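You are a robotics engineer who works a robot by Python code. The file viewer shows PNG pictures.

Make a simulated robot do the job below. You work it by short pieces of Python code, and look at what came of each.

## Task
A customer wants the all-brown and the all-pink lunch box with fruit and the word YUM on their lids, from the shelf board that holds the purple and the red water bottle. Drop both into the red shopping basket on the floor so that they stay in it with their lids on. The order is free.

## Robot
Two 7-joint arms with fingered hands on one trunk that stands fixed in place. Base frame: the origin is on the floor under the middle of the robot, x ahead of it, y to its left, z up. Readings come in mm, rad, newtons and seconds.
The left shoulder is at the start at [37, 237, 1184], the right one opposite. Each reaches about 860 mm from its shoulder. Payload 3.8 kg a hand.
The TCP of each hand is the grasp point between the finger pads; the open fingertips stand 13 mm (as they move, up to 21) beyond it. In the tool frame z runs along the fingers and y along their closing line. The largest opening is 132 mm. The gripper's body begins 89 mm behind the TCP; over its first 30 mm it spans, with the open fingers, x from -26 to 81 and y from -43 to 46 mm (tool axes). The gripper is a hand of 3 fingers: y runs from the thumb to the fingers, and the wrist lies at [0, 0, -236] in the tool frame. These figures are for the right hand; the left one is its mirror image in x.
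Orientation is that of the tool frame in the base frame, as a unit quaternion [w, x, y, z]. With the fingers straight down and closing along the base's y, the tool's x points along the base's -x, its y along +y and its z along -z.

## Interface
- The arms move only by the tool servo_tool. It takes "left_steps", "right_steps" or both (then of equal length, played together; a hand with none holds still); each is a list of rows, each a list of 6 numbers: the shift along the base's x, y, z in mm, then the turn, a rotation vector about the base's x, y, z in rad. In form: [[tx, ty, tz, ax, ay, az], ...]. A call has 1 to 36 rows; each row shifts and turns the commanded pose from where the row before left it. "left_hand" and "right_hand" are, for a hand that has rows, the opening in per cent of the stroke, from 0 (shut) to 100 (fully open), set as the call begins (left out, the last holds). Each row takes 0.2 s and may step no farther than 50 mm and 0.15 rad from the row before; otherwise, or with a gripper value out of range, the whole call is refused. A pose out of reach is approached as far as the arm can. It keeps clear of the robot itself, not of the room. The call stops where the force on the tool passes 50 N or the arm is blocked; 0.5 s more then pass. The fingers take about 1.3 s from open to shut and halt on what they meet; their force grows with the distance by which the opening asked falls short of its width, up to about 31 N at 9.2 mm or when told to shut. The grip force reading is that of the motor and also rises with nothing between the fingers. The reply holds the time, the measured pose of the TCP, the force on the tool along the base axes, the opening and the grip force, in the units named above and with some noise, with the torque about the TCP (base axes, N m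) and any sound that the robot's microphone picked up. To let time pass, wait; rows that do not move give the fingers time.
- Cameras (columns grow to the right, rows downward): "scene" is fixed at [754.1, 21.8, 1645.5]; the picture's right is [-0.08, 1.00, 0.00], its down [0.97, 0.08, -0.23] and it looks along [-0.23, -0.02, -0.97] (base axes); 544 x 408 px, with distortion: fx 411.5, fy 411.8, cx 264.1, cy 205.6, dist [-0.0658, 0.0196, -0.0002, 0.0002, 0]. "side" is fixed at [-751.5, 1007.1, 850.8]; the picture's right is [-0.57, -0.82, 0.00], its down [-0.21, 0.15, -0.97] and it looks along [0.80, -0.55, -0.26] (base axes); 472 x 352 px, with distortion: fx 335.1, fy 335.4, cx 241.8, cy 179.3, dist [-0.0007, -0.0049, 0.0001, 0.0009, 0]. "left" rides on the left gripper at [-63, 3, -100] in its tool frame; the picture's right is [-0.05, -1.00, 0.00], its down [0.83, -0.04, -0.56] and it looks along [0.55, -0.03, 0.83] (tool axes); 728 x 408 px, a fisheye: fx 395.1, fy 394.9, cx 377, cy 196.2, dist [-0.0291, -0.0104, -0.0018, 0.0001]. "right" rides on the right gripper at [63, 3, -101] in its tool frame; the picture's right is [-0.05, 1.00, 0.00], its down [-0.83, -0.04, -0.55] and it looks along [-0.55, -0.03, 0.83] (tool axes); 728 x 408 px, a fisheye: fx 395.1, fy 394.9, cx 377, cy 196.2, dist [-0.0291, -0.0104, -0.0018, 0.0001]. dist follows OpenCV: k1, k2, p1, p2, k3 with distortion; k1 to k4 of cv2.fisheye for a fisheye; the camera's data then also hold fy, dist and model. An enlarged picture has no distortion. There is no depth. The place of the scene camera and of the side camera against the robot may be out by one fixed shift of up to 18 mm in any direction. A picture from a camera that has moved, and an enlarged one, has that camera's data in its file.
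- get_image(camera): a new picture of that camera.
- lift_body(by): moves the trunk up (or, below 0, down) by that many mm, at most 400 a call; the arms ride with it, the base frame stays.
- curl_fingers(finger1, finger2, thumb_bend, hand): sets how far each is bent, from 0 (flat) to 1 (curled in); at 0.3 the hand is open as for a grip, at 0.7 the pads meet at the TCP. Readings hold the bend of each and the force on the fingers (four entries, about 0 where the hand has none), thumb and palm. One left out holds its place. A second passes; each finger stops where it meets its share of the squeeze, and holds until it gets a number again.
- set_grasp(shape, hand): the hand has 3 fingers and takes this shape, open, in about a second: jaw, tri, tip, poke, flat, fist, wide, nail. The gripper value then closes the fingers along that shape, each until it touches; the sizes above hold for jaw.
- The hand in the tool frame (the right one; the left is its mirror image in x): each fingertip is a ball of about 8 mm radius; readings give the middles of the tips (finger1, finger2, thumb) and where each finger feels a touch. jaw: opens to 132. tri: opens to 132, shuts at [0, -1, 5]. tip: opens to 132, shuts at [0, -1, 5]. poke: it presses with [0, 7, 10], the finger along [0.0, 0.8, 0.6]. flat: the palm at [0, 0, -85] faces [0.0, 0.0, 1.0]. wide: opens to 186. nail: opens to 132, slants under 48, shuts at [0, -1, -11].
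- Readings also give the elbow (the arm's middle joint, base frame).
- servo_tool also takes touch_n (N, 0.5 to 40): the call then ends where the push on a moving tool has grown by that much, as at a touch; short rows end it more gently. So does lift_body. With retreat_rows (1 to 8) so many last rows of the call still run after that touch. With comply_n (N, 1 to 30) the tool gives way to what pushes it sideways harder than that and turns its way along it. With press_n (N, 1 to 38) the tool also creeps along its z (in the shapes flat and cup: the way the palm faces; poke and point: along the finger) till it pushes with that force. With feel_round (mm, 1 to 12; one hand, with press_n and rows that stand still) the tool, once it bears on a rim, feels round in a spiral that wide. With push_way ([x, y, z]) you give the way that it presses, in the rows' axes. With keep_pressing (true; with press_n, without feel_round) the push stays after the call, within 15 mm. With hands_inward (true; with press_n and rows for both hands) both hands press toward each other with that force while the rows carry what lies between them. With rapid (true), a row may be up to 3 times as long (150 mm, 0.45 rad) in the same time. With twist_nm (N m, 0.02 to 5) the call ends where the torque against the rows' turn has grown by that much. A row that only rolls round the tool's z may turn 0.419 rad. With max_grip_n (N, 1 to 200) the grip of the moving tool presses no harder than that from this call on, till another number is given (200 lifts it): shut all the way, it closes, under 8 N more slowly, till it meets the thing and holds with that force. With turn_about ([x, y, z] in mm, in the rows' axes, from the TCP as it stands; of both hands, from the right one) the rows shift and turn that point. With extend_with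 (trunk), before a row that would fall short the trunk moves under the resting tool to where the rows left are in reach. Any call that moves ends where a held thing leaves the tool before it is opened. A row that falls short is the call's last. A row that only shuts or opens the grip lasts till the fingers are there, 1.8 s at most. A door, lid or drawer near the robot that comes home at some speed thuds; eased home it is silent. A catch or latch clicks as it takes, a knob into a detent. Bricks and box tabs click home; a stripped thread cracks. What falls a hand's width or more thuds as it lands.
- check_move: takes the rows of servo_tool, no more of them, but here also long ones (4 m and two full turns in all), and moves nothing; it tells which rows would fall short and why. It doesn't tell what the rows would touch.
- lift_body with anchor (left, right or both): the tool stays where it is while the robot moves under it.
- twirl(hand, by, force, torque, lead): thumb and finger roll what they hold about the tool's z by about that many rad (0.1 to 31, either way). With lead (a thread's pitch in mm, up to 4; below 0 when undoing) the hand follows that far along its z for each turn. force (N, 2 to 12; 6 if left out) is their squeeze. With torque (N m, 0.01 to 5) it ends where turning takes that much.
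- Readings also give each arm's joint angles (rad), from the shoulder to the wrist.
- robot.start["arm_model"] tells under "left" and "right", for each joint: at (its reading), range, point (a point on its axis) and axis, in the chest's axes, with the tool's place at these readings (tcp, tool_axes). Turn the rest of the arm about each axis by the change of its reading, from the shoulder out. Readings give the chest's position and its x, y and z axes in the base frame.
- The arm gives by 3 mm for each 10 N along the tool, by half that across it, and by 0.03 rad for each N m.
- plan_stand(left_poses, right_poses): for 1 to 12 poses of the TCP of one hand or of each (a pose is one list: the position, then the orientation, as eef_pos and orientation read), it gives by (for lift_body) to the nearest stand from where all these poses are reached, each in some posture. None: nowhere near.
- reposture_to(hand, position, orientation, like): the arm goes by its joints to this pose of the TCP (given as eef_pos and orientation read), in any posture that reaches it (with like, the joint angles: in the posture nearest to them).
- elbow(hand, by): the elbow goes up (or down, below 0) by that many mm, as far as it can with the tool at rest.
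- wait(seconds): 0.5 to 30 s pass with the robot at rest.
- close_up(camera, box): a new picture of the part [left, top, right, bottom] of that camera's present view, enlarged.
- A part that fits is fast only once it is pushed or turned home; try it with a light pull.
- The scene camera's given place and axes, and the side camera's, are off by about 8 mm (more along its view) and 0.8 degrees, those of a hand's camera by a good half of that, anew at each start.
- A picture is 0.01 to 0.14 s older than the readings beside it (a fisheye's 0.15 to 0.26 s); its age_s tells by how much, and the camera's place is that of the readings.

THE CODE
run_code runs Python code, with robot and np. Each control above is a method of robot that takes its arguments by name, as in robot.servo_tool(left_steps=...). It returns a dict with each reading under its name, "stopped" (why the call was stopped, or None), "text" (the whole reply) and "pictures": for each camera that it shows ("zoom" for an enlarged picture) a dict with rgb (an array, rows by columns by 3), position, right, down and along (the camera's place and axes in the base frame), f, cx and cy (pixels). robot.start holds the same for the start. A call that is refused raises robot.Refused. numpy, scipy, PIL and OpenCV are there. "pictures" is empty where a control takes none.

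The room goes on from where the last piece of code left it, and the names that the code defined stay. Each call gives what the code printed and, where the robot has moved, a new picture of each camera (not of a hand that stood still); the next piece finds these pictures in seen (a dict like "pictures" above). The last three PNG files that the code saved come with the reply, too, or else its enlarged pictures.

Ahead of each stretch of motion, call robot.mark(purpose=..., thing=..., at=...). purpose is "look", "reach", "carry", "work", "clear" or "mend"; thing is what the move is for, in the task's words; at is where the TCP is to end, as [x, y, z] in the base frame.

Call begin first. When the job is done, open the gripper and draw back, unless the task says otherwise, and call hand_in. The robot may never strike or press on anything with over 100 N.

Request:
begin()

```text
The code runs in /workdir/runs/start0.
time: 0.0
left_eef_pos: [528.8, 301.6, 1013.3]
left_orientation: [-0.001, -0.001, 1.0, 0.0]
left_contact_force: [0.0, -0.5, -0.1]
left_moment: [0.01, -0.01, -0.01]
left_opening: 131.8
left_grasp_force: 0.0
left_shape: jaw
left_bend: [0.3, 0.3, 0.3]
left_finger forces: [0.0, 0.1, 0.1, 0.0, 0.0, 0.1]
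left_fingertips: [[-12.5, 73.9, 4.9], [12.5, 74.4, 5.2], [-0.9, -74.7, 4.0]]
left_joint angles: [1.52, 1.169, -1.084, 1.47, -1.508, 1.693, -0.927]
left_elbow: [269.4, 457.3, 1210.0]
right_eef_pos: [498.2, -96.7, 1012.9]
right_orientation: [0.002, 0.0, 1.0, 0.0]
right_contact_force: [-0.1, -0.5, 0.2]
right_moment: [-0.01, 0.0, 0.0]
right_opening: 131.8
right_grasp_force: 0.0
right_shape: jaw
right_bend: [0.3, 0.3, 0.3]
right_finger forces: [0.0, 0.0, 0.1, 0.1, 0.0, 0.0]
right_fingertips: [[11.5, 73.9, 4.7], [-12.2, 73.7, 5.2], [-0.5, -75.0, 4.1]]
right_joint angles: [1.611, 0.766, -1.045, 1.546, 1.566, -1.765, -0.457]
right_elbow: [342.1, -345.0, 1193.4]
trunk travel left (down, up): [-469.0, 13.0]
chest position: [-6.1, 0.3, 1173.6]
chest axes: [[0.9833, 0.0002, -0.1821], [-0.0002, 1.0, 0.0], [0.1821, 0.0, 0.9833]]
at 0 s; pictures: scene, right, left, side
```

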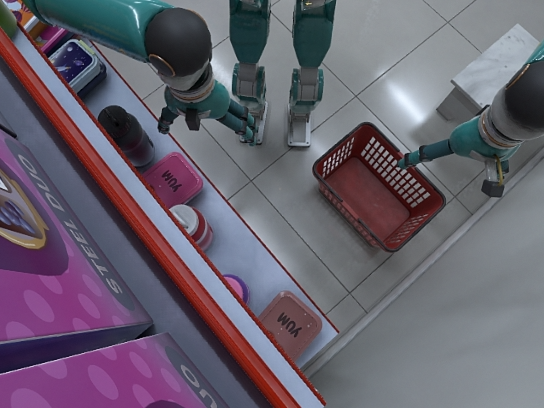

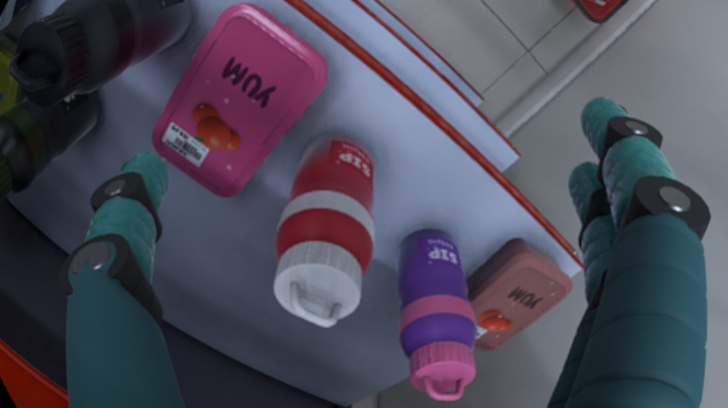

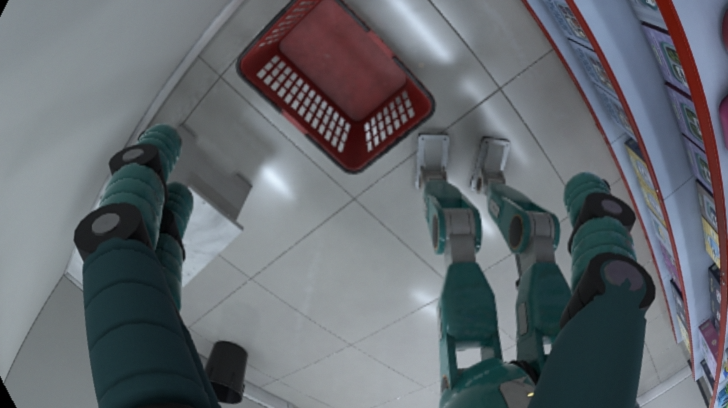

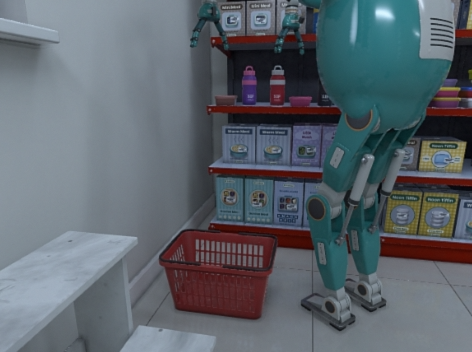

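```python
from PIL import Image
import cv2
print(robot.start.keys())
for k,p in robot.start['pictures'].items():
    print(k,{a:(b if a!='rgb' else b.shape) for a,b in p.items()})
print(robot.start['arm_model'])
z1=robot.close_up('side',[200,40,340,145])
z2=robot.close_up('scene',[80,80,360,400])
z3=robot.close_up('side',[130,200,310,335])
def save(p,n): Image.fromarray(p['rgb']).save(n)
for i,z in enumerate([z1,z2,z3]):
    print({a:(b if a!='rgb' else b.shape) for a,b in z['pictures']['zoom'].items()})
    save(z['pictures']['zoom'],f'z{i}.png')
```

```text
dict_keys(['stopped', 'text', 'time', 'left_eef_pos', 'left_orientation', 'left_contact_force', 'left_moment', 'left_opening', 'left_grasp_force', 'left_shape', 'left_bend', 'left_finger forces', 'left_fingertips', 'left_joint angles', 'left_elbow', 'right_eef_pos', 'right_orientation', 'right_contact_force', 'right_moment', 'right_opening', 'right_grasp_force', 'right_shape', 'right_bend', 'right_finger forces', 'right_fingertips', 'right_joint angles', 'right_elbow', 'trunk travel left (down, up)', 'chest position', 'chest axes', 'pictures', 'arm_model'])
scene {'position': array([ 754.1,   21.8, 1645.5]), 'right': array([-0.0823,  0.9966,  0.    ]), 'down': array([ 0.9688,  0.08  , -0.2347]), 'along': array([-0.2339, -0.0193, -0.9721]), 'f': 411.5, 'cx': 264.1, 'cy': 205.6, 'fy': 411.8, 'dist': array([-0.0658,  0.0196, -0.0002,  0.0002,  0.    ]), 'model': 'radial', 'age_s': 0.021, 'rgb': (408, 544, 3)}
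right {'position': array([ 435.9,  -94.1, 1113.3]), 'right': array([ 5.160e-02,  9.987e-01, -3.000e-04]), 'down': array([ 0.8293, -0.0427,  0.5572]), 'along': array([ 0.5564, -0.029 , -0.8304]), 'f': 395.1, 'cx': 377.0, 'cy': 196.2, 'fy': 394.9, 'dist': array([-0.0291, -0.0104, -0.0018,  0.0001]), 'model': 'fisheye', 'age_s': 0.18, 'rgb': (408, 728, 3)}
left {'position': array([ 590.7,  307.6, 1113.2]), 'right': array([ 0.0542, -0.9986, -0.0011]), 'down': array([-0.8317, -0.0458,  0.5533]), 'along': array([-0.5525, -0.0291, -0.833 ]), 'f': 395.1, 'cx': 377.0, 'cy': 196.2, 'fy': 394.9, 'dist': array([-0.0291, -0.0104, -0.0018,  0.0001]), 'model': 'fisheye', 'age_s': 0.211, 'rgb': (408, 728, 3)}
side {'position': array([-751.5, 1007.1,  850.8]), 'right': array([-0.566 , -0.8244,  0.    ]), 'down': array([-0.214 ,  0.1469, -0.9657]), 'along': array([ 0.7961, -0.5466, -0.2596]), 'f': 335.1, 'cx': 241.8, 'cy': 179.3, 'fy': 335.4, 'dist': array([-0.0007, -0.0049,  0.0001,  0.0009,  0.    ]), 'model': 'radial', 'age_s': 0.019, 'rgb': (352, 472, 3)}
{'left': {'at': [1.52001, 1.16885, -1.08333, 1.46992, -1.50831, 1.69227, -0.92625], 'range': [[-1.15192, 2.96706], [-0.40143, 2.56563], [-2.56563, 2.56563], [0.03491, 2.51327], [-2.86234, 2.86234], [-2.00713, 2.00713], [-3.00197, 3.00197]], 'point': [[20.0, 173.9, 0.0], [40.4, 237.2, 18.5], [102.7, 308.7, 37.3], [268.9, 455.6, 88.4], [358.1, 422.7, 118.6], [511.7, 302.2, 172.0], [521.7, 302.2, 117.9]], 'axis': [[0.0, -0.9553, -0.2955], [0.0507, -0.2951, 0.9541], [-0.6448, -0.7392, -0.1944], [0.3125, -0.0228, -0.9497], [-0.759, 0.5952, -0.264], [0.5897, 0.8003, 0.109], [-0.1822, 0.0003, 0.9833]], 'slides': [False, False, False, False, False, False, False], 'tcp': [554.7, 302.1, -60.4], 'tool_axes': [[-0.9833, -0.0016, -0.1822], [-0.0015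, 1.0, -0.0006], [0.1822, -0.0003, -0.9833]]}, 'right': {'at': [1.61024, 0.76585, -1.04598, 1.54619, 1.56573, -1.76453, -0.45728], 'range': [[-1.15192, 2.96706], [-0.40143, 2.56563], [-2.56563, 2.56563], [0.03491, 2.51327], [-2.86234, 2.86234], [-2.00713, 2.00713], [-3.00197, 3.00197]], 'point': [[20.0, -173.9, 0.0], [40.4, -236.7, 20.3], [126.7, -277.1, 36.4], [339.1, -345.3, 81.7], [402.4, -274.5, 112.0], [481.4, -96.3, 166.4], [491.5, -96.3, 112.3]], 'axis': [[0.0, -0.9553, 0.2955], [0.0395, -0.2953, -0.9546], [0.8927, -0.4187, 0.1665], [-0.2591, -0.1748, 0.9499], [0.3905, 0.8806, 0.2685], [0.8821, -0.4413, 0.1647], [0.1835, -0.0002, -0.983]], 'slides': [False, False, False, False, False, False, False], 'tcp': [524.8, -96.3, -65.9], 'tool_axes': [[-0.983, -0.0001, -0.1835], [-0.0001, 1.0, -0.0002], [0.1835, -0.0002, -0.983]]}}
Traceback (most recent call last):
  File "code1", line 8, in <module>
    z1=robot.close_up('side',[200,40,340,145])
TypeError: Robot.__getattr__.<locals>.call() takes 0 positional arguments but 2 were given
at 0 s; pictures: none, as the robot has not moved
```

```python
def save(p,n): Image.fromarray(p['rgb']).save(n)
def zoom(cam,box,n=None):
    z=robot.close_up(camera=cam,box=box)['pictures']['zoom']
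    if n: save(z,n)
    return z
z1=zoom('side',[200,40,340,145],'z0.png')
z2=zoom('scene',[80,80,360,400],'z1.png')
z3=zoom('side',[130,200,310,335],'z2.png')
for i,z in enumerate([z1,z2,z3]):
    print({a:(b if a!='rgb' else b.shape) for a,b in z.items()})
```

```text
{'position': array([-751.5, 1007.1,  850.8]), 'right': array([-0.566 , -0.8244,  0.    ]), 'down': array([-0.214 ,  0.1469, -0.9657]), 'along': array([ 0.7961, -0.5466, -0.2596]), 'f': 1118.8, 'cx': 142.0, 'cy': 465.0, 'age_s': 0.019, 'rgb': (351, 472, 3)}
{'position': array([ 754.1,   21.8, 1645.5]), 'right': array([-0.0823,  0.9966,  0.    ]), 'down': array([ 0.9688,  0.08  , -0.2347]), 'along': array([-0.2339, -0.0193, -0.9721]), 'f': 515.0, 'cx': 329.1, 'cy': 159.9, 'age_s': 0.021, 'rgb': (410, 544, 3)}
{'position': array([-751.5, 1007.1,  850.8]), 'right': array([-0.566 , -0.8244,  0.    ]), 'down': array([-0.214 ,  0.1469, -0.9657]), 'along': array([ 0.7961, -0.5466, -0.2596]), 'f': 870.2, 'cx': 292.9, 'cy': -53.8, 'age_s': 0.019, 'rgb': (351, 472, 3)}
at 0 s; pictures: z0.png, z1.png, z2.png
```

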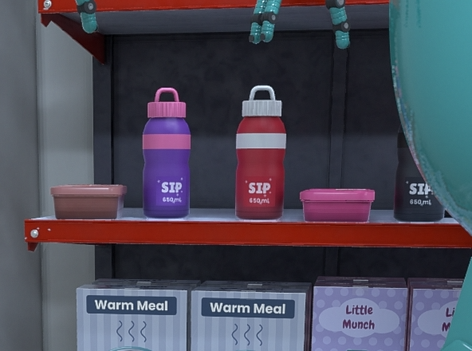

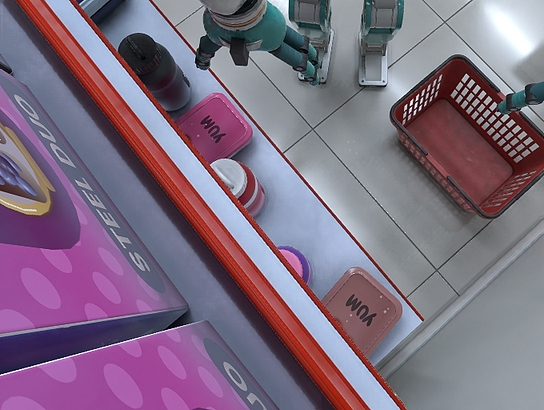

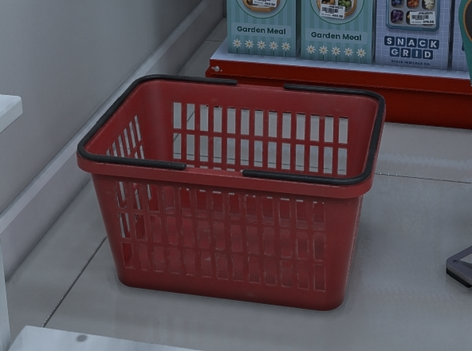

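```python
r1=zoom('right',[120,0,400,210],'z0.png')
r2=zoom('right',[440,200,620,370],'z1.png')
s1=zoom('scene',[110,125,230,235],'z2.png')
s2=zoom('scene',[230,270,350,380],'s2.png')
for i,z in enumerate([r1,r2,s1,s2]):
    print({a:(b if a!='rgb' else b.shape) for a,b in z.items()})
```

```text
{'position': array([ 435.9,  -94.1, 1113.3]), 'right': array([ 5.160e-02,  9.987e-01, -3.000e-04]), 'down': array([ 0.8293, -0.0427,  0.5572]), 'along': array([ 0.5564, -0.029 , -0.8304]), 'f': 764.6, 'cx': 678.7, 'cy': 607.3, 'age_s': 0.18, 'rgb': (728, 728, 3)}
{'position': array([ 435.9,  -94.1, 1113.3]), 'right': array([ 5.160e-02,  9.987e-01, -3.000e-04]), 'down': array([ 0.8293, -0.0427,  0.5572]), 'along': array([ 0.5564, -0.029 , -0.8304]), 'f': 1151.5, 'cx': -185.3, 'cy': 31.5, 'age_s': 0.18, 'rgb': (728, 728, 3)}
{'position': array([ 754.1,   21.8, 1645.5]), 'right': array([-0.0823,  0.9966,  0.    ]), 'down': array([ 0.9688,  0.08  , -0.2347]), 'along': array([-0.2339, -0.0193, -0.9721]), 'f': 1517.4, 'cx': 622.3, 'cy': 300.2, 'age_s': 0.021, 'rgb': (410, 544, 3)}
{'position': array([ 754.1,   21.8, 1645.5]), 'right': array([-0.0823,  0.9966,  0.    ]), 'down': array([ 0.9688,  0.08  , -0.2347]), 'along': array([-0.2339, -0.0193, -0.9721]), 'f': 1501.1, 'cx': 176.0, 'cy': -235.5, 'age_s': 0.021, 'rgb': (410, 544, 3)}
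at 0 s; pictures: z1.png, z2.png, s2.png
```

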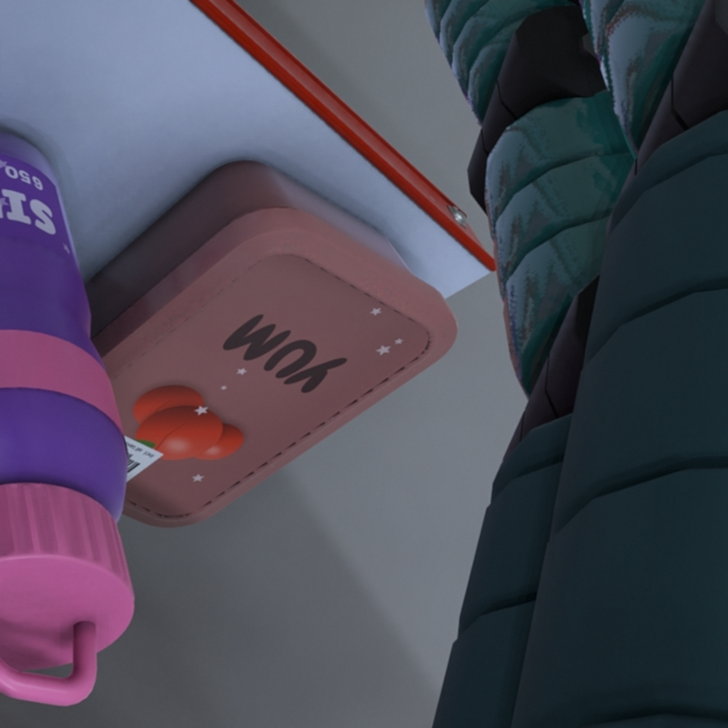

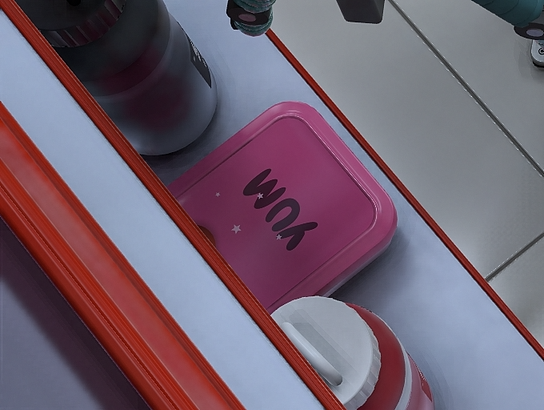

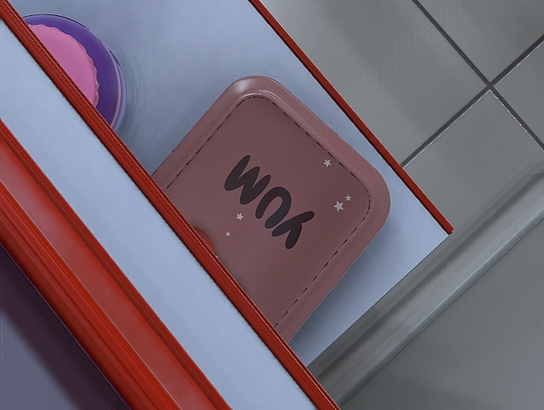

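View /workdir/runs/start0/z0.png

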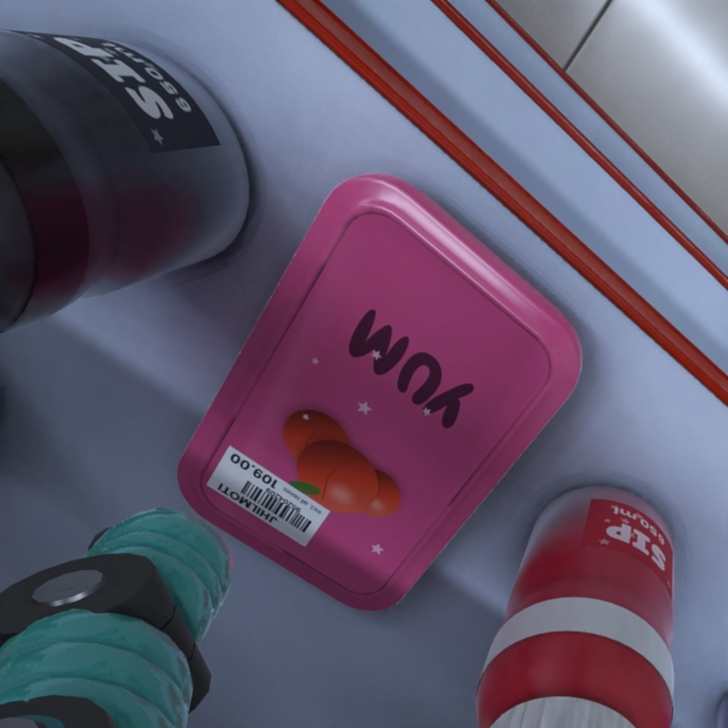

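```python
np.set_printoptions(precision=1,suppress=True,linewidth=150)
def ray(p,u,v):
    if 'dist' in p and p.get('model'):
        K=np.array([[p['f'],0,p['cx']],[0,p.get('fy',p['f']),p['cy']],[0,0,1.]])
        pt=np.array([[[u,v]]],float)
        if p['model']=='fisheye': x,y=cv2.fisheye.undistortPoints(pt,K,np.array(p['dist'],float))[0,0]
        else: x,y=cv2.undistortPoints(pt,K,np.array(p['dist'],float))[0,0]
    else:
        x,y=(u-p['cx'])/p['f'],(v-p['cy'])/p['f']
    d=x*np.array(p['right'])+y*np.array(p['down'])+np.array(p['along'])
    return np.array(p['position'],float),d/np.linalg.norm(d)
def proj(p,X):
    X=np.atleast_2d(np.array(X,float))-p['position']
    c=np.stack([X@p['right'],X@p['down'],X@p['along']],1)
    if 'dist' in p and p.get('model'):
        K=np.array([[p['f'],0,p['cx']],[0,p.get('fy',p['f']),p['cy']],[0,0,1.]])
        if p['model']=='fisheye': return cv2.fisheye.projectPoints(c[None],np.zeros(3),np.zeros(3),K,np.array(p['dist'],float))[0][0]
        return cv2.projectPoints(c,np.zeros(3),np.zeros(3),K,np.array(p['dist'],float))[0][:,0]
    return np.stack([c[:,0]/c[:,2]*p['f']+p['cx'],c[:,1]/c[:,2]*p['f']+p['cy']],1)
def tri(*obs):
    A=np.zeros((3,3));b=np.zeros(3);R=[]
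    for p,u,v in obs:
        o,d=ray(p,u,v);M=np.eye(3)-np.outer(d,d);A+=M;b+=M@o;R.append((o,M))
    X=np.linalg.solve(A,b)
    return X,np.array([np.linalg.norm(M@(X-o)) for o,M in R])
def onz(p,u,v,z):
    o,d=ray(p,u,v);return o+d*(z-o[2])/d[2]
for a,b in [((376,355),(260,196)),((427,411),(279,237)),((364,408),(237,229)),((315,361),(218,194))]:
    print('pink',tri((r1,*a),(s1,*b)))
for a,b in [((376,312),(327,162)),((384,349),(339,207)),((399,341),(348,198)),((242,371),(240,216)),((223,387),(228,234))]:
    print('brown',tri((r2,*a),(s2,*b)))
print('corner',tri((r2,495,270),(s2,452,233),(z1,25,222)),tri((s2,452,233),(z1,25,222)),tri((r2,495,270),(z1,25,222)))
S=robot.start['pictures']
print('red top',tri((S['right'],316,323),(z1,262,87)))
print('purple top',tri((S['right'],443,398),(z1,167,89)))
print('pink front',tri((r1,490,255),(s1,350,155),(z1,338,191)))
print('brown front',tri((r2,375,240),(s2,332,128),(z1,85,188)))
zz=zoom('side',[200,0,340,105],'z0.png')
zp=zoom('side',[275,80,335,125],'z1.png')
zb=zoom('side',[200,80,260,125],'z2.png')
```

```text
pink (array([ 511.5, -207.8,  823.1]), array([3.5, 3.5]))
pink (array([ 534.2, -194.5,  820.9]), array([3.6, 3.6]))
pink (array([ 531.5, -218.3,  822.2]), array([3.6, 3.6]))
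pink (array([ 512.4, -231.1,  824.1]), array([3.3, 3.3]))
brown (array([767.4,  99.8, 818.1]), array([4.1, 4.1]))
brown (array([789.7, 107.9, 816.7]), array([3.8, 3.8]))
brown (array([784.8, 112.3, 817.3]), array([3.8, 3.8]))
brown (array([798.4,  55.6, 817.8]), array([4., 4.]))
brown (array([808. ,  49.9, 817.4]), array([4., 4.]))
corner (array([797. , 171.5, 768.8]), array([3.2, 8.8, 9.2])) (array([794.7, 172.8, 767.1]), array([8.7, 8.7])) (array([795.4, 166.1, 769.1]), array([4.9, 4.9]))
red top (array([ 616.5, -144.6,  966.7]), array([6.9, 6.9]))
purple top (array([732.8, -57.2, 965.4]), array([2.4, 2.4]))
pink front (array([ 475.8, -166.8,  810.9]), array([ 5.2,  8.3, 12.3]))
brown front (array([742. ,  95.9, 813.3]), array([ 5. , 11.3,  8.2]))
at 0 s; pictures: z0.png, z1.png, z2.png
```

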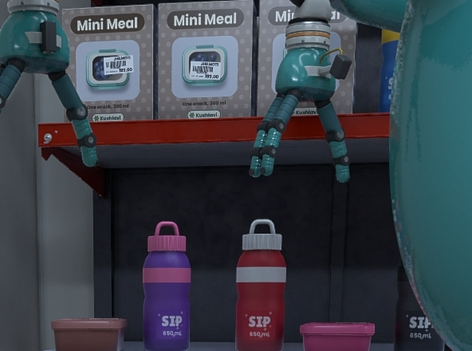

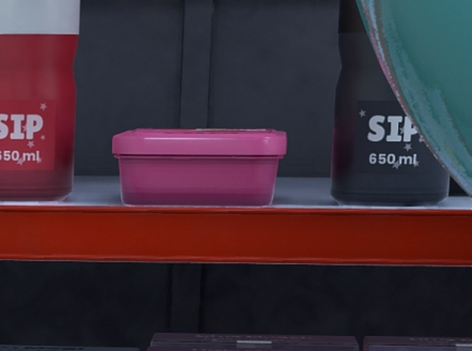

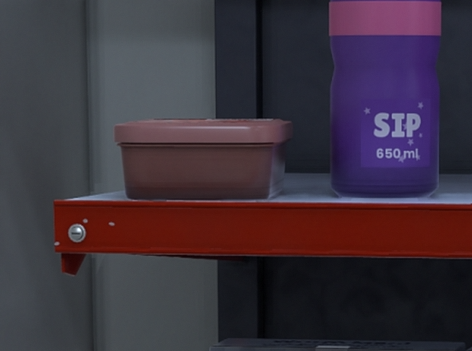

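```python
print('shelf edge (right cam)',onz(r1,300,0,770),onz(r1,728,375,770),onz(r2,230,0,770),onz(r2,495,262,770))
print('shelf edge (scene)',onz(s1,270,32,770),onz(s1,544,362,770),onz(s2,255,0,770),onz(s2,452,231,770))
print('pink outline right cam')
for uv in [(325,208),(188,452),(410,182),(565,312),(576,395),(408,593),(345,603),(190,505)]: print(onz(r1,*uv,814))
print('pink outline scene')
for uv in [(265,110),(170,186),(315,108),(392,198),(385,248),(325,297)]: print(onz(s1,*uv,812))
print('brown outline scene')
for uv in [(222,93),(153,172),(280,85),(383,180),(384,225),(285,345)]: print(onz(s2,*uv,812))
print('brown outline right')
for uv in [(232,222),(105,355),(310,213),(440,292),(450,350),(200,521),(135,520)]: print(onz(r2,*uv,814))
print('upper board')
print(tri((zz,38,124),(S['scene'],325,403)))
print('basket')
sb=zoom('scene',[300,110,460,260],'z0.png')
lb=zoom('left',[220,0,450,190],'z1.png')
su=zoom('scene',[230,320,350,408],'z2.png')
```

```text
shelf edge (right cam) [ 401.4 -226.2  770. ] [541.6 -77.5 770. ] [660.1  40.8 770. ] [795.4 169.7 770. ]
shelf edge (scene) [ 390.9 -227.3  770. ] [584.5 -38.4 770. ] [679.3  61.5 770. ] [797.7 180.  770. ]
pink outline right cam
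[ 462.4 -219.2  814. ]
[ 548.5 -303.9  814. ]
[ 456.1 -187.6  814. ]
[ 501.3 -140.2  814. ]
[ 532.9 -140.1  814. ]
[ 622. -230.  814.]
[ 626. -261.  814.]
[ 572.3 -313.   814. ]
pink outline scene
[ 457.1 -211.6  812. ]
[ 507.6 -259.7  812. ]
[ 453.4 -182.7  812. ]
[ 504.2 -131.6  812. ]
[ 534.2 -132.   812. ]
[ 565.5 -162.4  812. ]
brown outline scene
[734.2  45.2 812. ]
[778.5  11.5 812. ]
[727.4  76.3 812. ]
[772.5 134.5 812. ]
[795.5 136.2 812. ]
[859.8  87.7 812. ]
brown outline right
[724.6  38.  814. ]
[792.2  -0.5 814. ]
[721.7  64.6 814. ]
[763.9 119.9 814. ]
[796.2 131.6 814. ]
[902.9  50.6 814. ]
[900.7  22.1 814. ]
upper board
(array([ 862.4,   99.9, 1109.6]), array([6.1, 6.1]))
basket
at 0 s; pictures: z0.png, z1.png, z2.png
```

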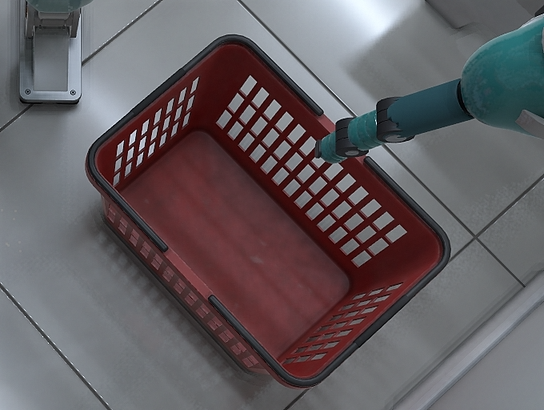

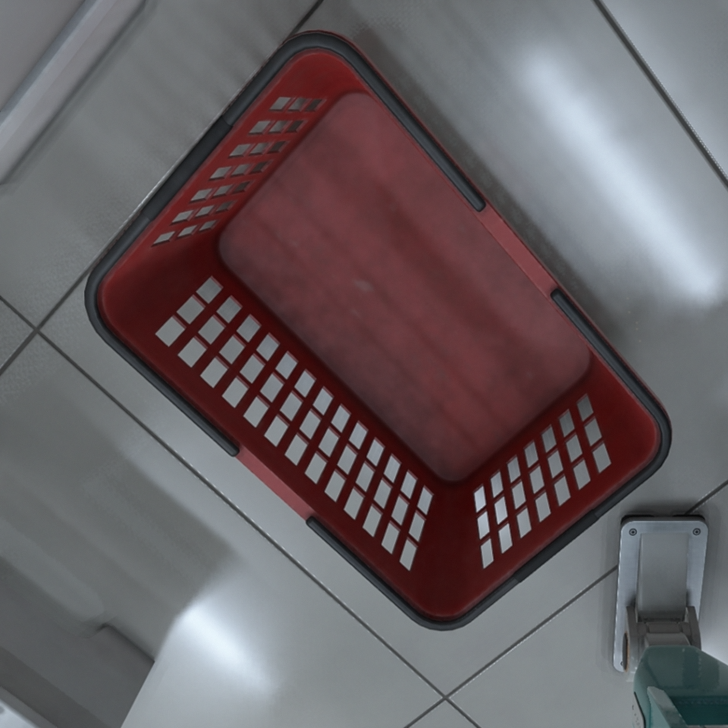

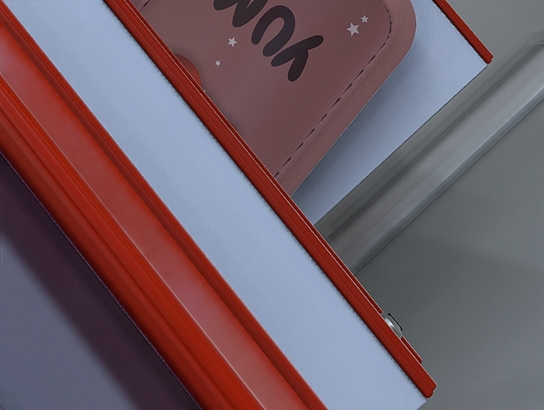

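```python
U=np.array([1,1,0])/2**.5; N=np.array([1,-1,0])/2**.5; Z=np.array([0,0,1.])
def sd(X): X=np.array(X); return np.stack([X@U,X@N,X[...,2]],-1)
def xyz(s,d,z): return s*U+d*N+z*Z
# handle ends
for a,b,c in [((165,248),(483,209),(285,87)),((211,297),(555,293),(237,82))]:
    pass
print(tri((sb,165,248),(lb,555,293),(z3,285,87)))
print(tri((sb,211,297),(lb,483,209),(z3,237,82)))
print(tri((sb,322,113),(lb,311,520),(z3,243,173)))
print(tri((sb,366,160),(lb,237,453),(z3,186,168)))
print('floor spot',tri((sb,260,258),(lb,362,286)))
for uv in [(232,36),(88,160),(300,386),(450,250)]: print('rim',onz(sb,*uv,240),sd(onz(sb,*uv,240)))
for uv in [(320,31),(86,300),(440,630),(671,440)]: print('rim L',onz(lb,*uv,240),sd(onz(lb,*uv,240)))
for uv in [(360,93),(219,245),(455,481),(592,365)]: print('floor L',onz(lb,*uv,8),sd(onz(lb,*uv,8)))
print('wall',[sd(onz(sb,*uv,0)) for uv in [(400,375),(520,285)]],[sd(onz(lb,*uv,0)) for uv in [(0,130),(100,20)]])
print('upper',tri((zz,38,124),(su,433,396)),sd(tri((zz,38,124),(su,433,396))[0]))
print('upper edge', sd(onz(su,130,0,1110)),sd(onz(su,433,385,1110)),sd(onz(s1,20,0,1110)),sd(onz(s1,345,408,1110)))
print('feet',onz(sb,80,100,20),onz(sb,20,100,20))
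h1=zoom('side',[265,0,315,60],'z0.png')
h2=zoom('scene',[390,90,544,210],'z1.png')
h3=zoom('scene',[130,0,280,150],'z2.png')
```

```text
(array([378.1, 258.4, 240.8]), array([7.4, 6.8, 8.9]))
(array([437.8, 317.9, 243.8]), array([8.8, 5.5, 9.9]))
(array([174.1, 461.4, 240.7]), array([8.4, 6.6, 5.6]))
(array([233.9, 520.2, 239.8]), array([8.4, 5. , 7.8]))
floor spot (array([348.4, 424. , 112.6]), array([3.1, 3.1]))
rim [ 67.5 346.2 240. ] [ 292.5 -197.1  240. ]
rim [262.9 158.6 240. ] [298.1  73.8 240. ]
rim [543.  443.9 240. ] [697.8  70.  240. ]
rim [347.8 638.1 240. ] [ 697.2 -205.3  240. ]
rim L [550.7 435.3 240. ] [697.2  81.6 240. ]
rim L [359.6 626.4 240. ] [ 697.2 -188.7  240. ]
rim L [ 74.3 342.5 240. ] [ 294.7 -189.6  240. ]
rim L [270.9 151.5 240. ] [298.7  84.4 240. ]
floor L [494.1 435.2   8. ] [657.1  41.7   8. ]
floor L [357.2 574.2   8. ] [ 658.6 -153.4    8. ]
floor L [126.7 339.2   8. ] [ 329.4 -150.3    8. ]
floor L [261.2 202.2   8. ] [327.7  41.7   8. ]
wall [array([ 808.1, -131.9,    0. ]), array([ 829.7, -370.1,    0. ])] [array([ 858.6, -228.8,    0. ]), array([849.1, -88.9,   0. ])]
upper (array([ 864.8,   99.8, 1110.2]), array([7.3, 7.3])) [ 682.1  541.  1110.2]
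upper edge [ 558.2  535.  1110. ] [ 687.3  537.1 1110. ] [ 211.7  533.3 1110. ] [ 416.2  535.3 1110. ]
feet [ 88.3 162.1  20. ] [96.  68.4 20. ]
at 0 s; pictures: z0.png, z1.png, z2.png
```

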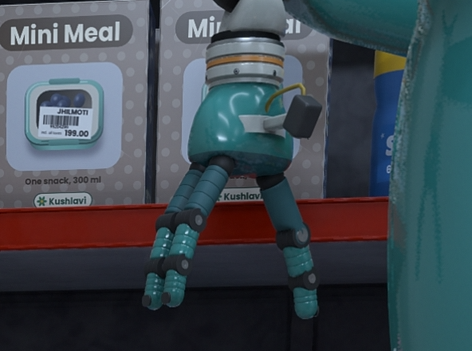

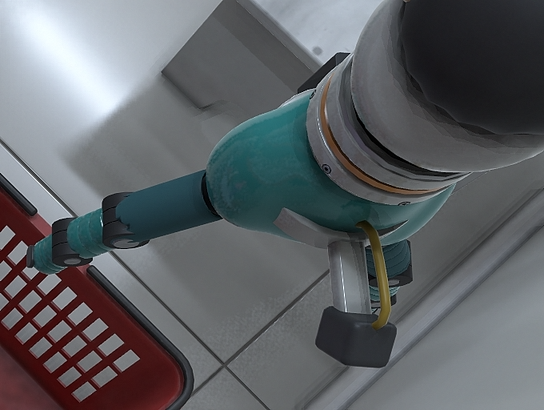

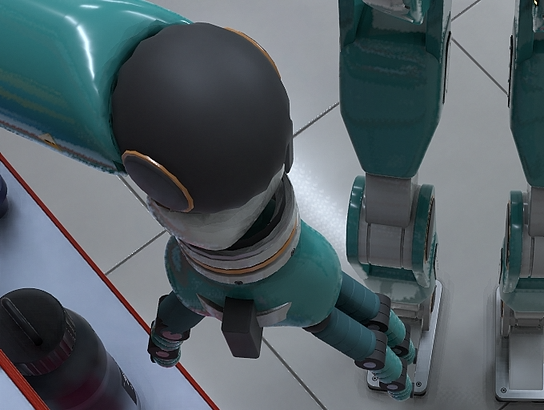

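```python
from scipy.spatial.transform import Rotation as Rot
def Rm(yaw_deg,tilt_deg):
    # yaw: heading of the box's long axis (away from the hand's lean); tilt from vertical
    a=np.radians(yaw_deg);t=np.radians(tilt_deg)
    n=np.array([np.cos(a),np.sin(a),0]);y=np.array([-np.sin(a),np.cos(a),0])
    z=n*np.sin(t)-Z*np.cos(t)
    return np.stack([np.cross(y,z),y,z],1)
def quat(R): q=Rot.from_matrix(R).as_quat(); return [q[3],q[0],q[1],q[2]]
def q2R(q): return Rot.from_quat([q[1],q[2],q[3],q[0]]).as_matrix()
def pose(p,R): return [float(v) for v in list(p)+quat(R)]
def ps(**k):
    try:
        r=robot.plan_stand(**k); return r['text']
    except Exception as e: return 'ERR '+str(e)
for t in (10,20,30,40):
    print('t',t)
    print(' R pink',ps(right_poses=[pose(xyz(225,505,800),Rm(-45,t))]))
    print(' L pink',ps(left_poses=[pose(xyz(225,505,800),Rm(-45,t))]))
    print(' L brown',ps(left_poses=[pose(xyz(608,520,800),Rm(-37,t))]))
for z in (50,120,200):
  for yaw,t in ((-45,0),(-45,15),(45,15),(45,30),(135,15)):
    print(z,yaw,t,'R',ps(right_poses=[pose(xyz(420,-57,z),Rm(yaw,t))]),'| L',ps(left_poses=[pose(xyz(570,-57,z),Rm(yaw,t))]))
print(onz(h3,243,350,1125),onz(h2,325,68,1125),onz(h2,355,340,1125))
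```

```text
t 10
 R pink by: 0.0
 L pink by: -300.0
 L brown by: None
t 20
 R pink by: 0.0
 L pink by: -300.0
 L brown by: None
t 30
 R pink by: 0.0
 L pink by: -100.0
 L brown by: None
t 40
 R pink by: 0.0
 L pink by: -300.0
 L brown by: -300.0
50 -45 0 R by: None | L by: -400.0
50 -45 15 R by: None | L by: -400.0
50 45 15 R by: None | L by: -400.0
50 45 30 R by: None | L by: -400.0
50 135 15 R by: None | L by: -400.0
120 -45 0 R by: None | L by: -400.0
120 -45 15 R by: None | L by: -400.0
120 45 15 R by: None | L by: -400.0
120 45 30 R by: None | L by: -400.0
120 135 15 R by: None | L by: -400.0
200 -45 0 R by: None | L by: -400.0
200 -45 15 R by: None | L by: -400.0
200 45 15 R by: None | L by: -300.0
200 45 30 R by: None | L by: -300.0
200 135 15 R by: None | L by: -400.0
[ 527.7  -94.6 1125. ] [ 463.8  307.9 1125. ] [ 581.5  314.5 1125. ]
at 0 s; pictures: scene, side
```

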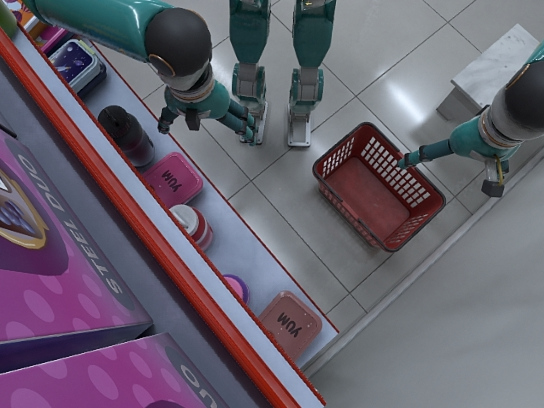

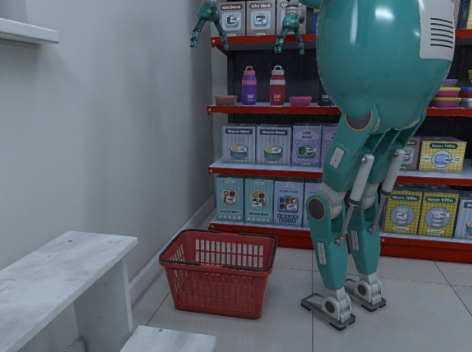

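```python
import time
t0=time.time()
print(ps(left_poses=[pose(xyz(225,505,800),Rm(-45,15)),pose(xyz(608,520,800),Rm(-37,40)),pose(xyz(410,-80,45),Rm(-45,10)),pose(xyz(530,-57,45),Rm(45,40))]))
print(time.time()-t0)
def rows_to(p0,R0,p1,R1,n=1):
    rv=Rot.from_matrix(R1@R0.T).as_rotvec()
    return [list(map(float,np.r_[(np.array(p1)-p0)/n,rv/n]))]*n
st=robot.start
pL=np.array(st['left_eef_pos']);RL=q2R(st['left_orientation'])
pR=np.array(st['right_eef_pos']);RR=q2R(st['right_orientation'])
for p,R in [(xyz(608,520,800),Rm(-37,40)),(xyz(608,520,800),Rm(-37,25)),(xyz(225,505,800),Rm(-45,15)),(xyz(410,-80,45),Rm(-45,10))]:
    r=robot.check_move(left_steps=rows_to(pL,RL,p,R)); print(r['text']); print([k for k in r])
# lower boards
print('lower edges',[ (z,sd(onz(r1,600,175,z))) for z in (450,480)],[ (z,sd(onz(r1,600,110,z))) for z in (120,150)])
for uv in [(209,166),(210,225)]:
    o,d=ray(S['side'],*uv); k=(684-o@U)/(d@U); print(sd(o+k*d))
print(time.time()-t0)
```

```text
by: -400.0
0.19889616966247559
left hand would fall short: row 1 (row 1: the arm is stretched; short by 79.0 mm and 0.175 rad; the last pose is in reach with the trunk moved by -200.0 mm; with extend_with the robot looks for a place from which the rows are in reach)
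left fingertips at the last pose, as now bent (base frame): [[851.0, 114.0, 804.0], [837.0, 125.0, 788.0], [754.0, 1.0, 797.0]]
['stopped', 'text', 'left hand would fall short', 'left fingertips at the last pose, as now bent (base frame)', 'pictures']
left hand would fall short: row 1 (row 1: the arm is stretched; short by 138.0 mm and 0.262 rad; the last pose is in reach with the trunk moved by -200.0 mm; with extend_with the robot looks for a place from which the rows are in reach)
left fingertips at the last pose, as now bent (base frame): [[852.0, 114.0, 800.0], [835.0, 127.0, 790.0], [753.0, 2.0, 796.0]]
['stopped', 'text', 'left hand would fall short', 'left fingertips at the last pose, as now bent (base frame)', 'pictures']
left hand would fall short: row 1 (row 1: the arm would meet the other arm; short by 201.0 mm and 0.297 rad; the last pose is in reach with the trunk moved by -300.0 mm; with extend_with the robot looks for a place from which the rows are in reach)
left fingertips at the last pose, as now bent (base frame): [[577.0, -154.0, 798.0], [561.0, -138.0, 792.0], [463.0, -251.0, 796.0]]
['stopped', 'text', 'left hand would fall short', 'left fingertips at the last pose, as now bent (base frame)', 'pictures']
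left hand would fall short: row 1 (row 1: the arm is stretched; short by 364.0 mm and 0.279 rad; the last pose is in reach with the trunk moved by -350.0 mm; with extend_with the robot looks for a place from which the rows are in reach)
left fingertips at the last pose, as now bent (base frame): [[294.0, 390.0, 42.0], [277.0, 407.0, 38.0], [180.0, 294.0, 41.0]]
['stopped', 'text', 'left hand would fall short', 'left fingertips at the last pose, as now bent (base frame)', 'pictures']
lower edges [(450, array([231.3, 452.5, 450. ])), (480, array([231.7, 449. , 480. ]))] [(120, array([187.3, 442.9, 120. ])), (150, array([189. , 440.9, 150. ]))]
[684.  482.5 445.2]
[684.  471.6 103.1]
2.6979362964630127
at 0 s; pictures: scene, side
```

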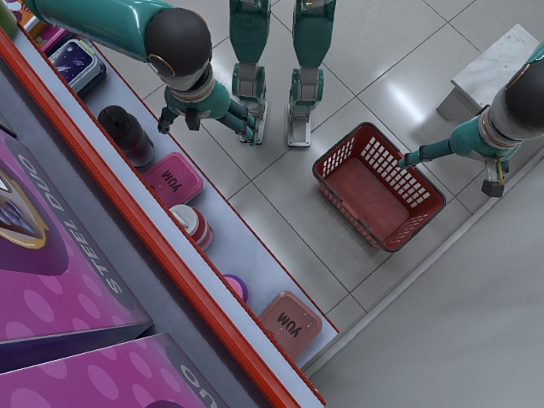

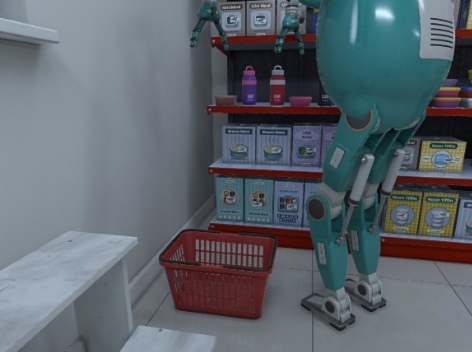

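```python
import re
def by_for(W,R,hand='left'):
    p=np.array(W)+236*R[:,2]
    t=robot.plan_stand(**{hand+'_poses':[pose(p,R)]})['text']
    m=re.search(r'by: (\S+)',t).group(1)
    return None if m=='None' else float(m)
res={}
for ang in (-90,-60,-30,0,30,60):
    a=np.radians(ang);dv=np.array([np.cos(a),0,np.sin(a)])
    R=Rm(0,90+ang)
    c=np.array([150,237,850.])
    out=[]
    for r in range(400,960,20):
        b=by_for(c+dv*r,R); out.append((r,b))
    res[ang]=out
    last='x';s=''
    for r,b in out:
        if b!=last: s+=f' {r}:{b}'; last=b
    print(ang,s)
```

```text
-90  400:-300.0 500:-400.0 520:None
-60  400:-300.0 500:-400.0 700:None
-30  400:-200.0 420:-300.0 480:-400.0 660:None
0  400:-200.0 460:-300.0 500:-400.0 600:None
30  400:0.0 440:-100.0 620:None
60  400:0.0 780:None
at 0 s; pictures: scene, side
```

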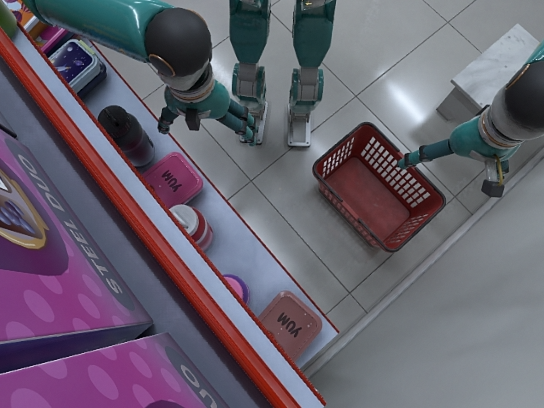

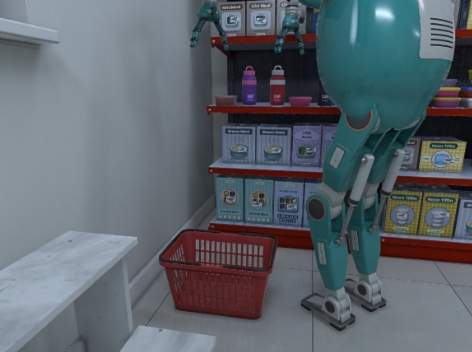

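```python
from scipy.optimize import least_squares
AM=robot.start['arm_model']
def chest(r): return np.array(r['chest position'],float),np.array(r['chest axes'],float).T
def fk(h,q,ch):
    m=AM[h];R=np.eye(3);t=np.zeros(3);pts=[]
    for i in range(7):
        p=np.array(m['point'][i]);a=np.array(m['axis'][i]);a=a/np.linalg.norm(a)
        pts.append(R@p+t)
        Ri=Rot.from_rotvec(a*(q[i]-m['at'][i])).as_matrix()
        t=R@(p-Ri@p)+t;R=R@Ri
    tcp=R@np.array(m['tcp'])+t;Rt=R@np.array(m['tool_axes']).T
    c,C=ch
    return C@tcp+c,C@Rt,np.array(pts)@C.T+c
def ik(h,p,R,q0,ch,w=1.0):
    rg=np.array(AM[h]['range']);q0=np.clip(q0,rg[:,0]+.021,rg[:,1]-.021)
    def f(q):
        t,Rt,_=fk(h,q,ch)
        return np.r_[t-p,300*Rot.from_matrix(Rt@R.T).as_rotvec(),w*(q-q0)]
    s=least_squares(f,q0,bounds=(rg[:,0]+.02,rg[:,1]-.02))
    return s.x,np.linalg.norm(s.fun[:6])
ch0=chest(st)
qR=np.array(st['right_joint angles']);qL=np.array(st['left_joint angles'])
print(fk('right',qR,ch0))
def chest_guess(f,pitch1=40):
    pitch=np.radians(10.5+(pitch1-10.5)*f)
    return np.array([-6+130*f,0,1173.6-400*f]),Rot.from_rotvec([0,pitch,0]).as_matrix()
np.set_printoptions(precision=2)
def sim(h,q,p1,R1,ch,n=10,show=True):
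    p0,R0,_=fk(h,q,ch);rv=Rot.from_matrix(R1@R0.T).as_rotvec()
    for i in range(1,n+1):
        q,e=ik(h,p0+(p1-p0)*i/n,Rot.from_rotvec(rv*i/n).as_matrix()@R0,q,ch)
        t,Rt,P=fk(h,q,ch)
        if show: print(i,q,round(e),'elbow',P[3].round(),sd(P[3]).round(),'wrist',sd(P[5]).round())
    return q
for p1,R1 in [(np.array([250,-200,620.]),Rm(0,20)),(np.array([330,-100,700.]),Rm(30,45))]:
    print('---',p1)
    q=sim('right',qR,p1,R1,ch0,8)
    for f in (.25,.5,.75,1):
        ch=chest_guess(f);q,e=ik('right',p1-Z*400*f,R1,q,ch);t,Rt,P=fk('right',q,ch)
        print('f',f,q,round(e),'elbow',P[3].round(),sd(P[3]).round(),'wrist',sd(P[5]).round())
```

```text
(array([ 498.1,  -95.8, 1013.9]), array([[-1., -0.,  0.],
       [ 0.,  1.,  0.],
       [-0.,  0., -1.]]), array([[  13.6, -173.6, 1170. ],
       [  37.4, -236.4, 1186.2],
       [ 125.2, -276.8, 1186.4],
       [ 342.3, -344.9, 1192.5],
       [ 410. , -274.1, 1210.9],
       [ 497.5,  -96. , 1250.2],
       [ 497.7,  -95.9, 1195.2]]))
--- [ 250. -200.  620.]
1 [ 1.49  0.84 -1.07  1.77  1.48 -1.68 -0.35] 0 elbow [ 328. -377. 1165.] [ -34.  499. 1165.] wrist [ 246.  400. 1201.]
2 [ 1.38  0.9  -1.11  1.95  1.36 -1.6  -0.26] 0 elbow [ 312. -402. 1139.] [ -64.  505. 1139.] wrist [ 207.  380. 1151.]
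3 [ 1.26  0.94 -1.16  2.09  1.2  -1.53 -0.17] 0 elbow [ 293. -423. 1113.] [ -92.  506. 1113.] wrist [ 169.  360. 1100.]
4 [ 1.14  0.96 -1.24  2.19  1.01 -1.47 -0.1 ] 0 elbow [ 271. -439. 1085.] [-118.  502. 1085.] wrist [ 131.  340. 1050.]
5 [ 1.01  0.97 -1.32  2.24  0.78 -1.42 -0.04] 0 elbow [ 246. -451. 1056.] [-145.  493. 1056.] wrist [ 92. 320. 998.]
6 [ 0.87  0.97 -1.41  2.24  0.54 -1.36  0.01] 0 elbow [ 218. -460. 1027.] [-171.  479. 1027.] wrist [ 54. 300. 947.]
7 [ 0.74  0.96 -1.48  2.19  0.31 -1.29  0.07] 0 elbow [ 186. -466. 1001.] [-198.  461. 1001.] wrist [ 16. 281. 895.]
8 [ 0.61  0.93 -1.55  2.1   0.08 -1.21  0.13] 0 elbow [ 153. -467.  977.] [-221.  438.  977.] wrist [-22. 261. 842.]
f 0.25 [ 0.64  0.96 -1.52  2.16 -0.   -1.26  0.14] 0 elbow [ 166. -472.  867.] [-217.  451.  867.] wrist [-22. 261. 742.]
f 0.5 [ 0.66  0.98 -1.49  2.2  -0.09 -1.31  0.16] 0 elbow [ 176. -476.  757.] [-212.  461.  757.] wrist [-22. 261. 642.]
f 0.75 [ 0.67  1.   -1.47  2.24 -0.19 -1.35  0.17] 0 elbow [ 186. -479.  649.] [-207.  470.  649.] wrist [-22. 261. 542.]
f 1 [ 0.69  1.01 -1.45  2.27 -0.28 -1.38  0.18] 0 elbow [ 195. -481.  542.] [-202.  478.  542.] wrist [-22. 261. 442.]
--- [ 330. -100.  700.]
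1 [ 1.51  0.83 -1.06  1.77  1.46 -1.65 -0.4 ] 0 elbow [ 331. -372. 1169.] [ -30.  497. 1169.] wrist [ 248.  394. 1210.]
2 [ 1.41  0.88 -1.09  1.96  1.3  -1.55 -0.35] 0 elbow [ 317. -395. 1145.] [ -55.  503. 1145.] wrist [ 212.  370. 1167.]
3 [ 1.3   0.91 -1.14  2.11  1.11 -1.46 -0.31] 0 elbow [ 301. -413. 1120.] [ -79.  505. 1120.] wrist [ 176.  348. 1122.]
4 [ 1.19  0.93 -1.2   2.22  0.87 -1.38 -0.27] 0 elbow [ 283. -427. 1092.] [-102.  502. 1092.] wrist [ 139.  327. 1075.]
5 [ 1.06  0.94 -1.28  2.28  0.6  -1.31 -0.25] 0 elbow [ 260. -440. 1061.] [-127.  495. 1061.] wrist [ 103.  307. 1026.]
6 [ 0.92  0.94 -1.36  2.29  0.3  -1.22 -0.25] 0 elbow [ 231. -450. 1030.] [-155.  481. 1030.] wrist [ 68. 290. 974.]
7 [ 0.78  0.93 -1.43  2.25  0.01 -1.11 -0.23] 0 elbow [ 198. -457. 1002.] [-184.  463. 1002.] wrist [ 34. 275. 922.]
8 [ 0.64  0.91 -1.48  2.15 -0.29 -0.98 -0.18] 0 elbow [ 163. -461.  977.] [-211.  441.  977.] wrist [  1. 261. 867.]
f 0.25 [ 0.66  0.94 -1.45  2.21 -0.37 -1.03 -0.2 ] 0 elbow [ 174. -466.  865.] [-207.  453.  865.] wrist [  1. 261. 767.]
f 0.5 [ 0.67  0.96 -1.42  2.27 -0.45 -1.08 -0.22] 0 elbow [ 183. -470.  753.] [-203.  462.  753.] wrist [  1. 261. 667.]
f 0.75 [ 0.68  0.97 -1.39  2.31 -0.54 -1.12 -0.23] 0 elbow [ 191. -473.  644.] [-199.  469.  644.] wrist [  1. 261. 567.]
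f 1 [ 0.69  0.98 -1.37  2.34 -0.63 -1.15 -0.25] 0 elbow [ 196. -475.  535.] [-197.  474.  535.] wrist [  1. 261. 467.]
at 0 s; pictures: none, as the robot has not moved
```

```python
def ik_el(h,p,R,q0,ch,el,w=.05):
    rg=np.array(AM[h]['range'])
    def f(q):
        t,Rt,P=fk(h,q,ch)
        return np.r_[t-p,300*Rot.from_matrix(Rt@R.T).as_rotvec(),w*(P[3]-el)]
    s=least_squares(f,q0,bounds=(rg[:,0]+.05,rg[:,1]-.05))
    return s.x,np.linalg.norm(s.fun[:6])
def handpts(t,R):
    return np.array([t+R@np.array(v) for v in [(20,84,10),(-20,84,10),(0,-84,10),(81,0,-100),(-81,0,-100)]])
pP=np.array([440,20,790.]);RP=Rm(35,55)
qP,e=ik_el('right',pP,RP,np.array([.2,.3,-.6,1.6,.5,-.5,0]),ch0,np.array([60,-290,870]))
print(qP,e)
for f in np.linspace(0,1,11):
    q=qR+(qP-qR)*f;t,Rt,P=fk('right',q,ch0)
    H=sd(handpts(t,Rt));i=H[:,1].argmax()
    print(round(f,1),'tcp',t.round(),'elbow',P[3].round(),sd(P[3])[1].round(),'wrist',P[5].round(),'hand maxd',H[i].round())
q=qP
for f in (.25,.5,.75,1):
    ch=chest_guess(f);q,e=ik('right',pP-Z*400*f,RP,q,ch);t,Rt,P=fk('right',q,ch)
    print('f',f,q,round(e),'elbow',P[3].round(),sd(P[3]).round(),'wrist',P[5].round())
```

```text
[ 0.26  0.21 -0.62  1.98  0.06 -0.96 -1.39] 0.021794868981179154
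0.0 tcp [ 498.  -96. 1014.] elbow [ 342. -345. 1192.] 486.0 wrist [ 498.  -96. 1250.] hand maxd [ 225.  479. 1004.]
0.1 tcp [501. -75. 961.] elbow [ 341. -342. 1146.] 483.0 wrist [ 489.  -87. 1197.] hand maxd [250. 473. 947.]
0.2 tcp [499. -52. 914.] elbow [ 333. -339. 1100.] 475.0 wrist [ 475.  -81. 1148.] hand maxd [274. 461. 896.]
0.3 tcp [492. -28. 874.] elbow [ 318. -336. 1055.] 462.0 wrist [ 457.  -76. 1103.] hand maxd [295. 443. 853.]
0.4 tcp [483.  -6. 843.] elbow [ 296. -333. 1013.] 445.0 wrist [ 435.  -73. 1064.] hand maxd [314. 423. 818.]
0.5 tcp [473.  15. 819.] elbow [ 269. -329.  973.] 422.0 wrist [ 411.  -72. 1030.] hand maxd [329. 403. 794.]
0.6 tcp [463.  31. 803.] elbow [ 236. -323.  938.] 395.0 wrist [ 386.  -72. 1001.] hand maxd [340. 386. 778.]
0.7 tcp [455.  41. 794.] elbow [ 198. -317.  908.] 364.0 wrist [359. -74. 977.] hand maxd [346. 374. 771.]
0.8 tcp [449.  43. 790.] elbow [ 157. -309.  883.] 330.0 wrist [333. -78. 956.] hand maxd [345. 369. 771.]
0.9 tcp [444.  36. 789.] elbow [ 114. -299.  865.] 292.0 wrist [307. -84. 939.] hand maxd [337. 372. 776.]
1.0 tcp [440.  20. 790.] elbow [  68. -288.  853.] 252.0 wrist [281. -91. 926.] hand maxd [319. 381. 784.]
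f 0.25 [ 0.29  0.21 -0.61  2.08  0.   -0.99 -1.41] 0 elbow [  69. -286.  746.] [-153.  251.  746.] wrist [281. -91. 826.]
f 0.5 [ 0.32  0.2  -0.6   2.16 -0.06 -1.   -1.43] 0 elbow [  68. -284.  642.] [-152.  249.  642.] wrist [281. -91. 726.]
f 0.75 [ 0.34  0.2  -0.61  2.24 -0.12 -1.   -1.45] 0 elbow [  66. -281.  542.] [-152.  245.  542.] wrist [281. -91. 626.]
f 1 [ 0.36  0.19 -0.61  2.3  -0.18 -0.98 -1.47] 0 elbow [  62. -278.  446.] [-153.  241.  446.] wrist [281. -91. 526.]
at 0 s; pictures: none, as the robot has not moved
```

```python
pP=np.array([455,40,810.]);RP=Rm(35,55)
qP,e=ik_el('right',pP,RP,qP,ch0,np.array([70,-290,870]))
print(qP,e,fk('right',qP,ch0)[2].round())
robot.mark(purpose='clear',thing='right arm, away from the shelf before crouching',at=[float(v) for v in pP])
r=robot.reposture_to(hand='right',position=[float(v) for v in pP],orientation=[float(v) for v in quat(RP)],like=[float(v) for v in qP])
print(r['text'])
last=r
```

```text
[ 0.34  0.17 -0.63  1.96  0.05 -1.03 -1.36] 0.08463522582240411 [[  14. -174. 1170.]
 [  21. -242. 1170.]
 [  36. -257. 1076.]
 [  94. -273.  856.]
 [ 168. -206.  867.]
 [ 296.  -71.  945.]
 [ 333.  -45.  914.]]
time: 3.0
left_eef_pos: [528.7, 301.6, 1013.4]
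left_orientation: [-0.001, -0.001, 1.0, 0.0]
left_contact_force: [0.4, -0.2, 0.2]
left_moment: [-0.01, -0.04, -0.05]
left_opening: 131.8
left_grasp_force: 0.0
left_shape: jaw
left_bend: [0.3, 0.3, 0.3]
left_finger forces: [0.0, 0.1, 0.1, 0.1, 0.1, 0.1]
left_fingertips: [[-12.5, 73.9, 4.9], [12.5, 74.4, 5.2], [-0.9, -74.7, 4.0]]
left_joint angles: [1.52, 1.169, -1.084, 1.47, -1.508, 1.693, -0.927]
left_elbow: [269.4, 457.3, 1210.0]
right_eef_pos: [454.8, 39.0, 811.1]
right_orientation: [0.441, -0.268, 0.845, 0.141]
right_contact_force: [0.2, 0.4, 0.2]
right_moment: [0.0, -0.02, -0.01]
right_opening: 131.8
right_grasp_force: 0.1
right_shape: jaw
right_bend: [0.3, 0.3, 0.3]
right_finger forces: [0.0, 0.0, 0.1, 0.1, 0.0, 0.0]
right_fingertips: [[11.5, 73.9, 4.7], [-12.2, 73.7, 5.2], [-0.5, -75.0, 4.1]]
right_joint angles: [0.363, 0.201, -0.649, 1.963, 0.056, -1.021, -1.318]
right_elbow: [99.4, -282.4, 857.4]
trunk travel left (down, up): [-469.0, 13.0]
chest position: [-6.1, 0.3, 1173.6]
chest axes: [[0.9833, 0.0, -0.1822], [0.0, 1.0, 0.0], [0.1822, 0.0, 0.9833]]
at 3 s; pictures: scene, right, side
```

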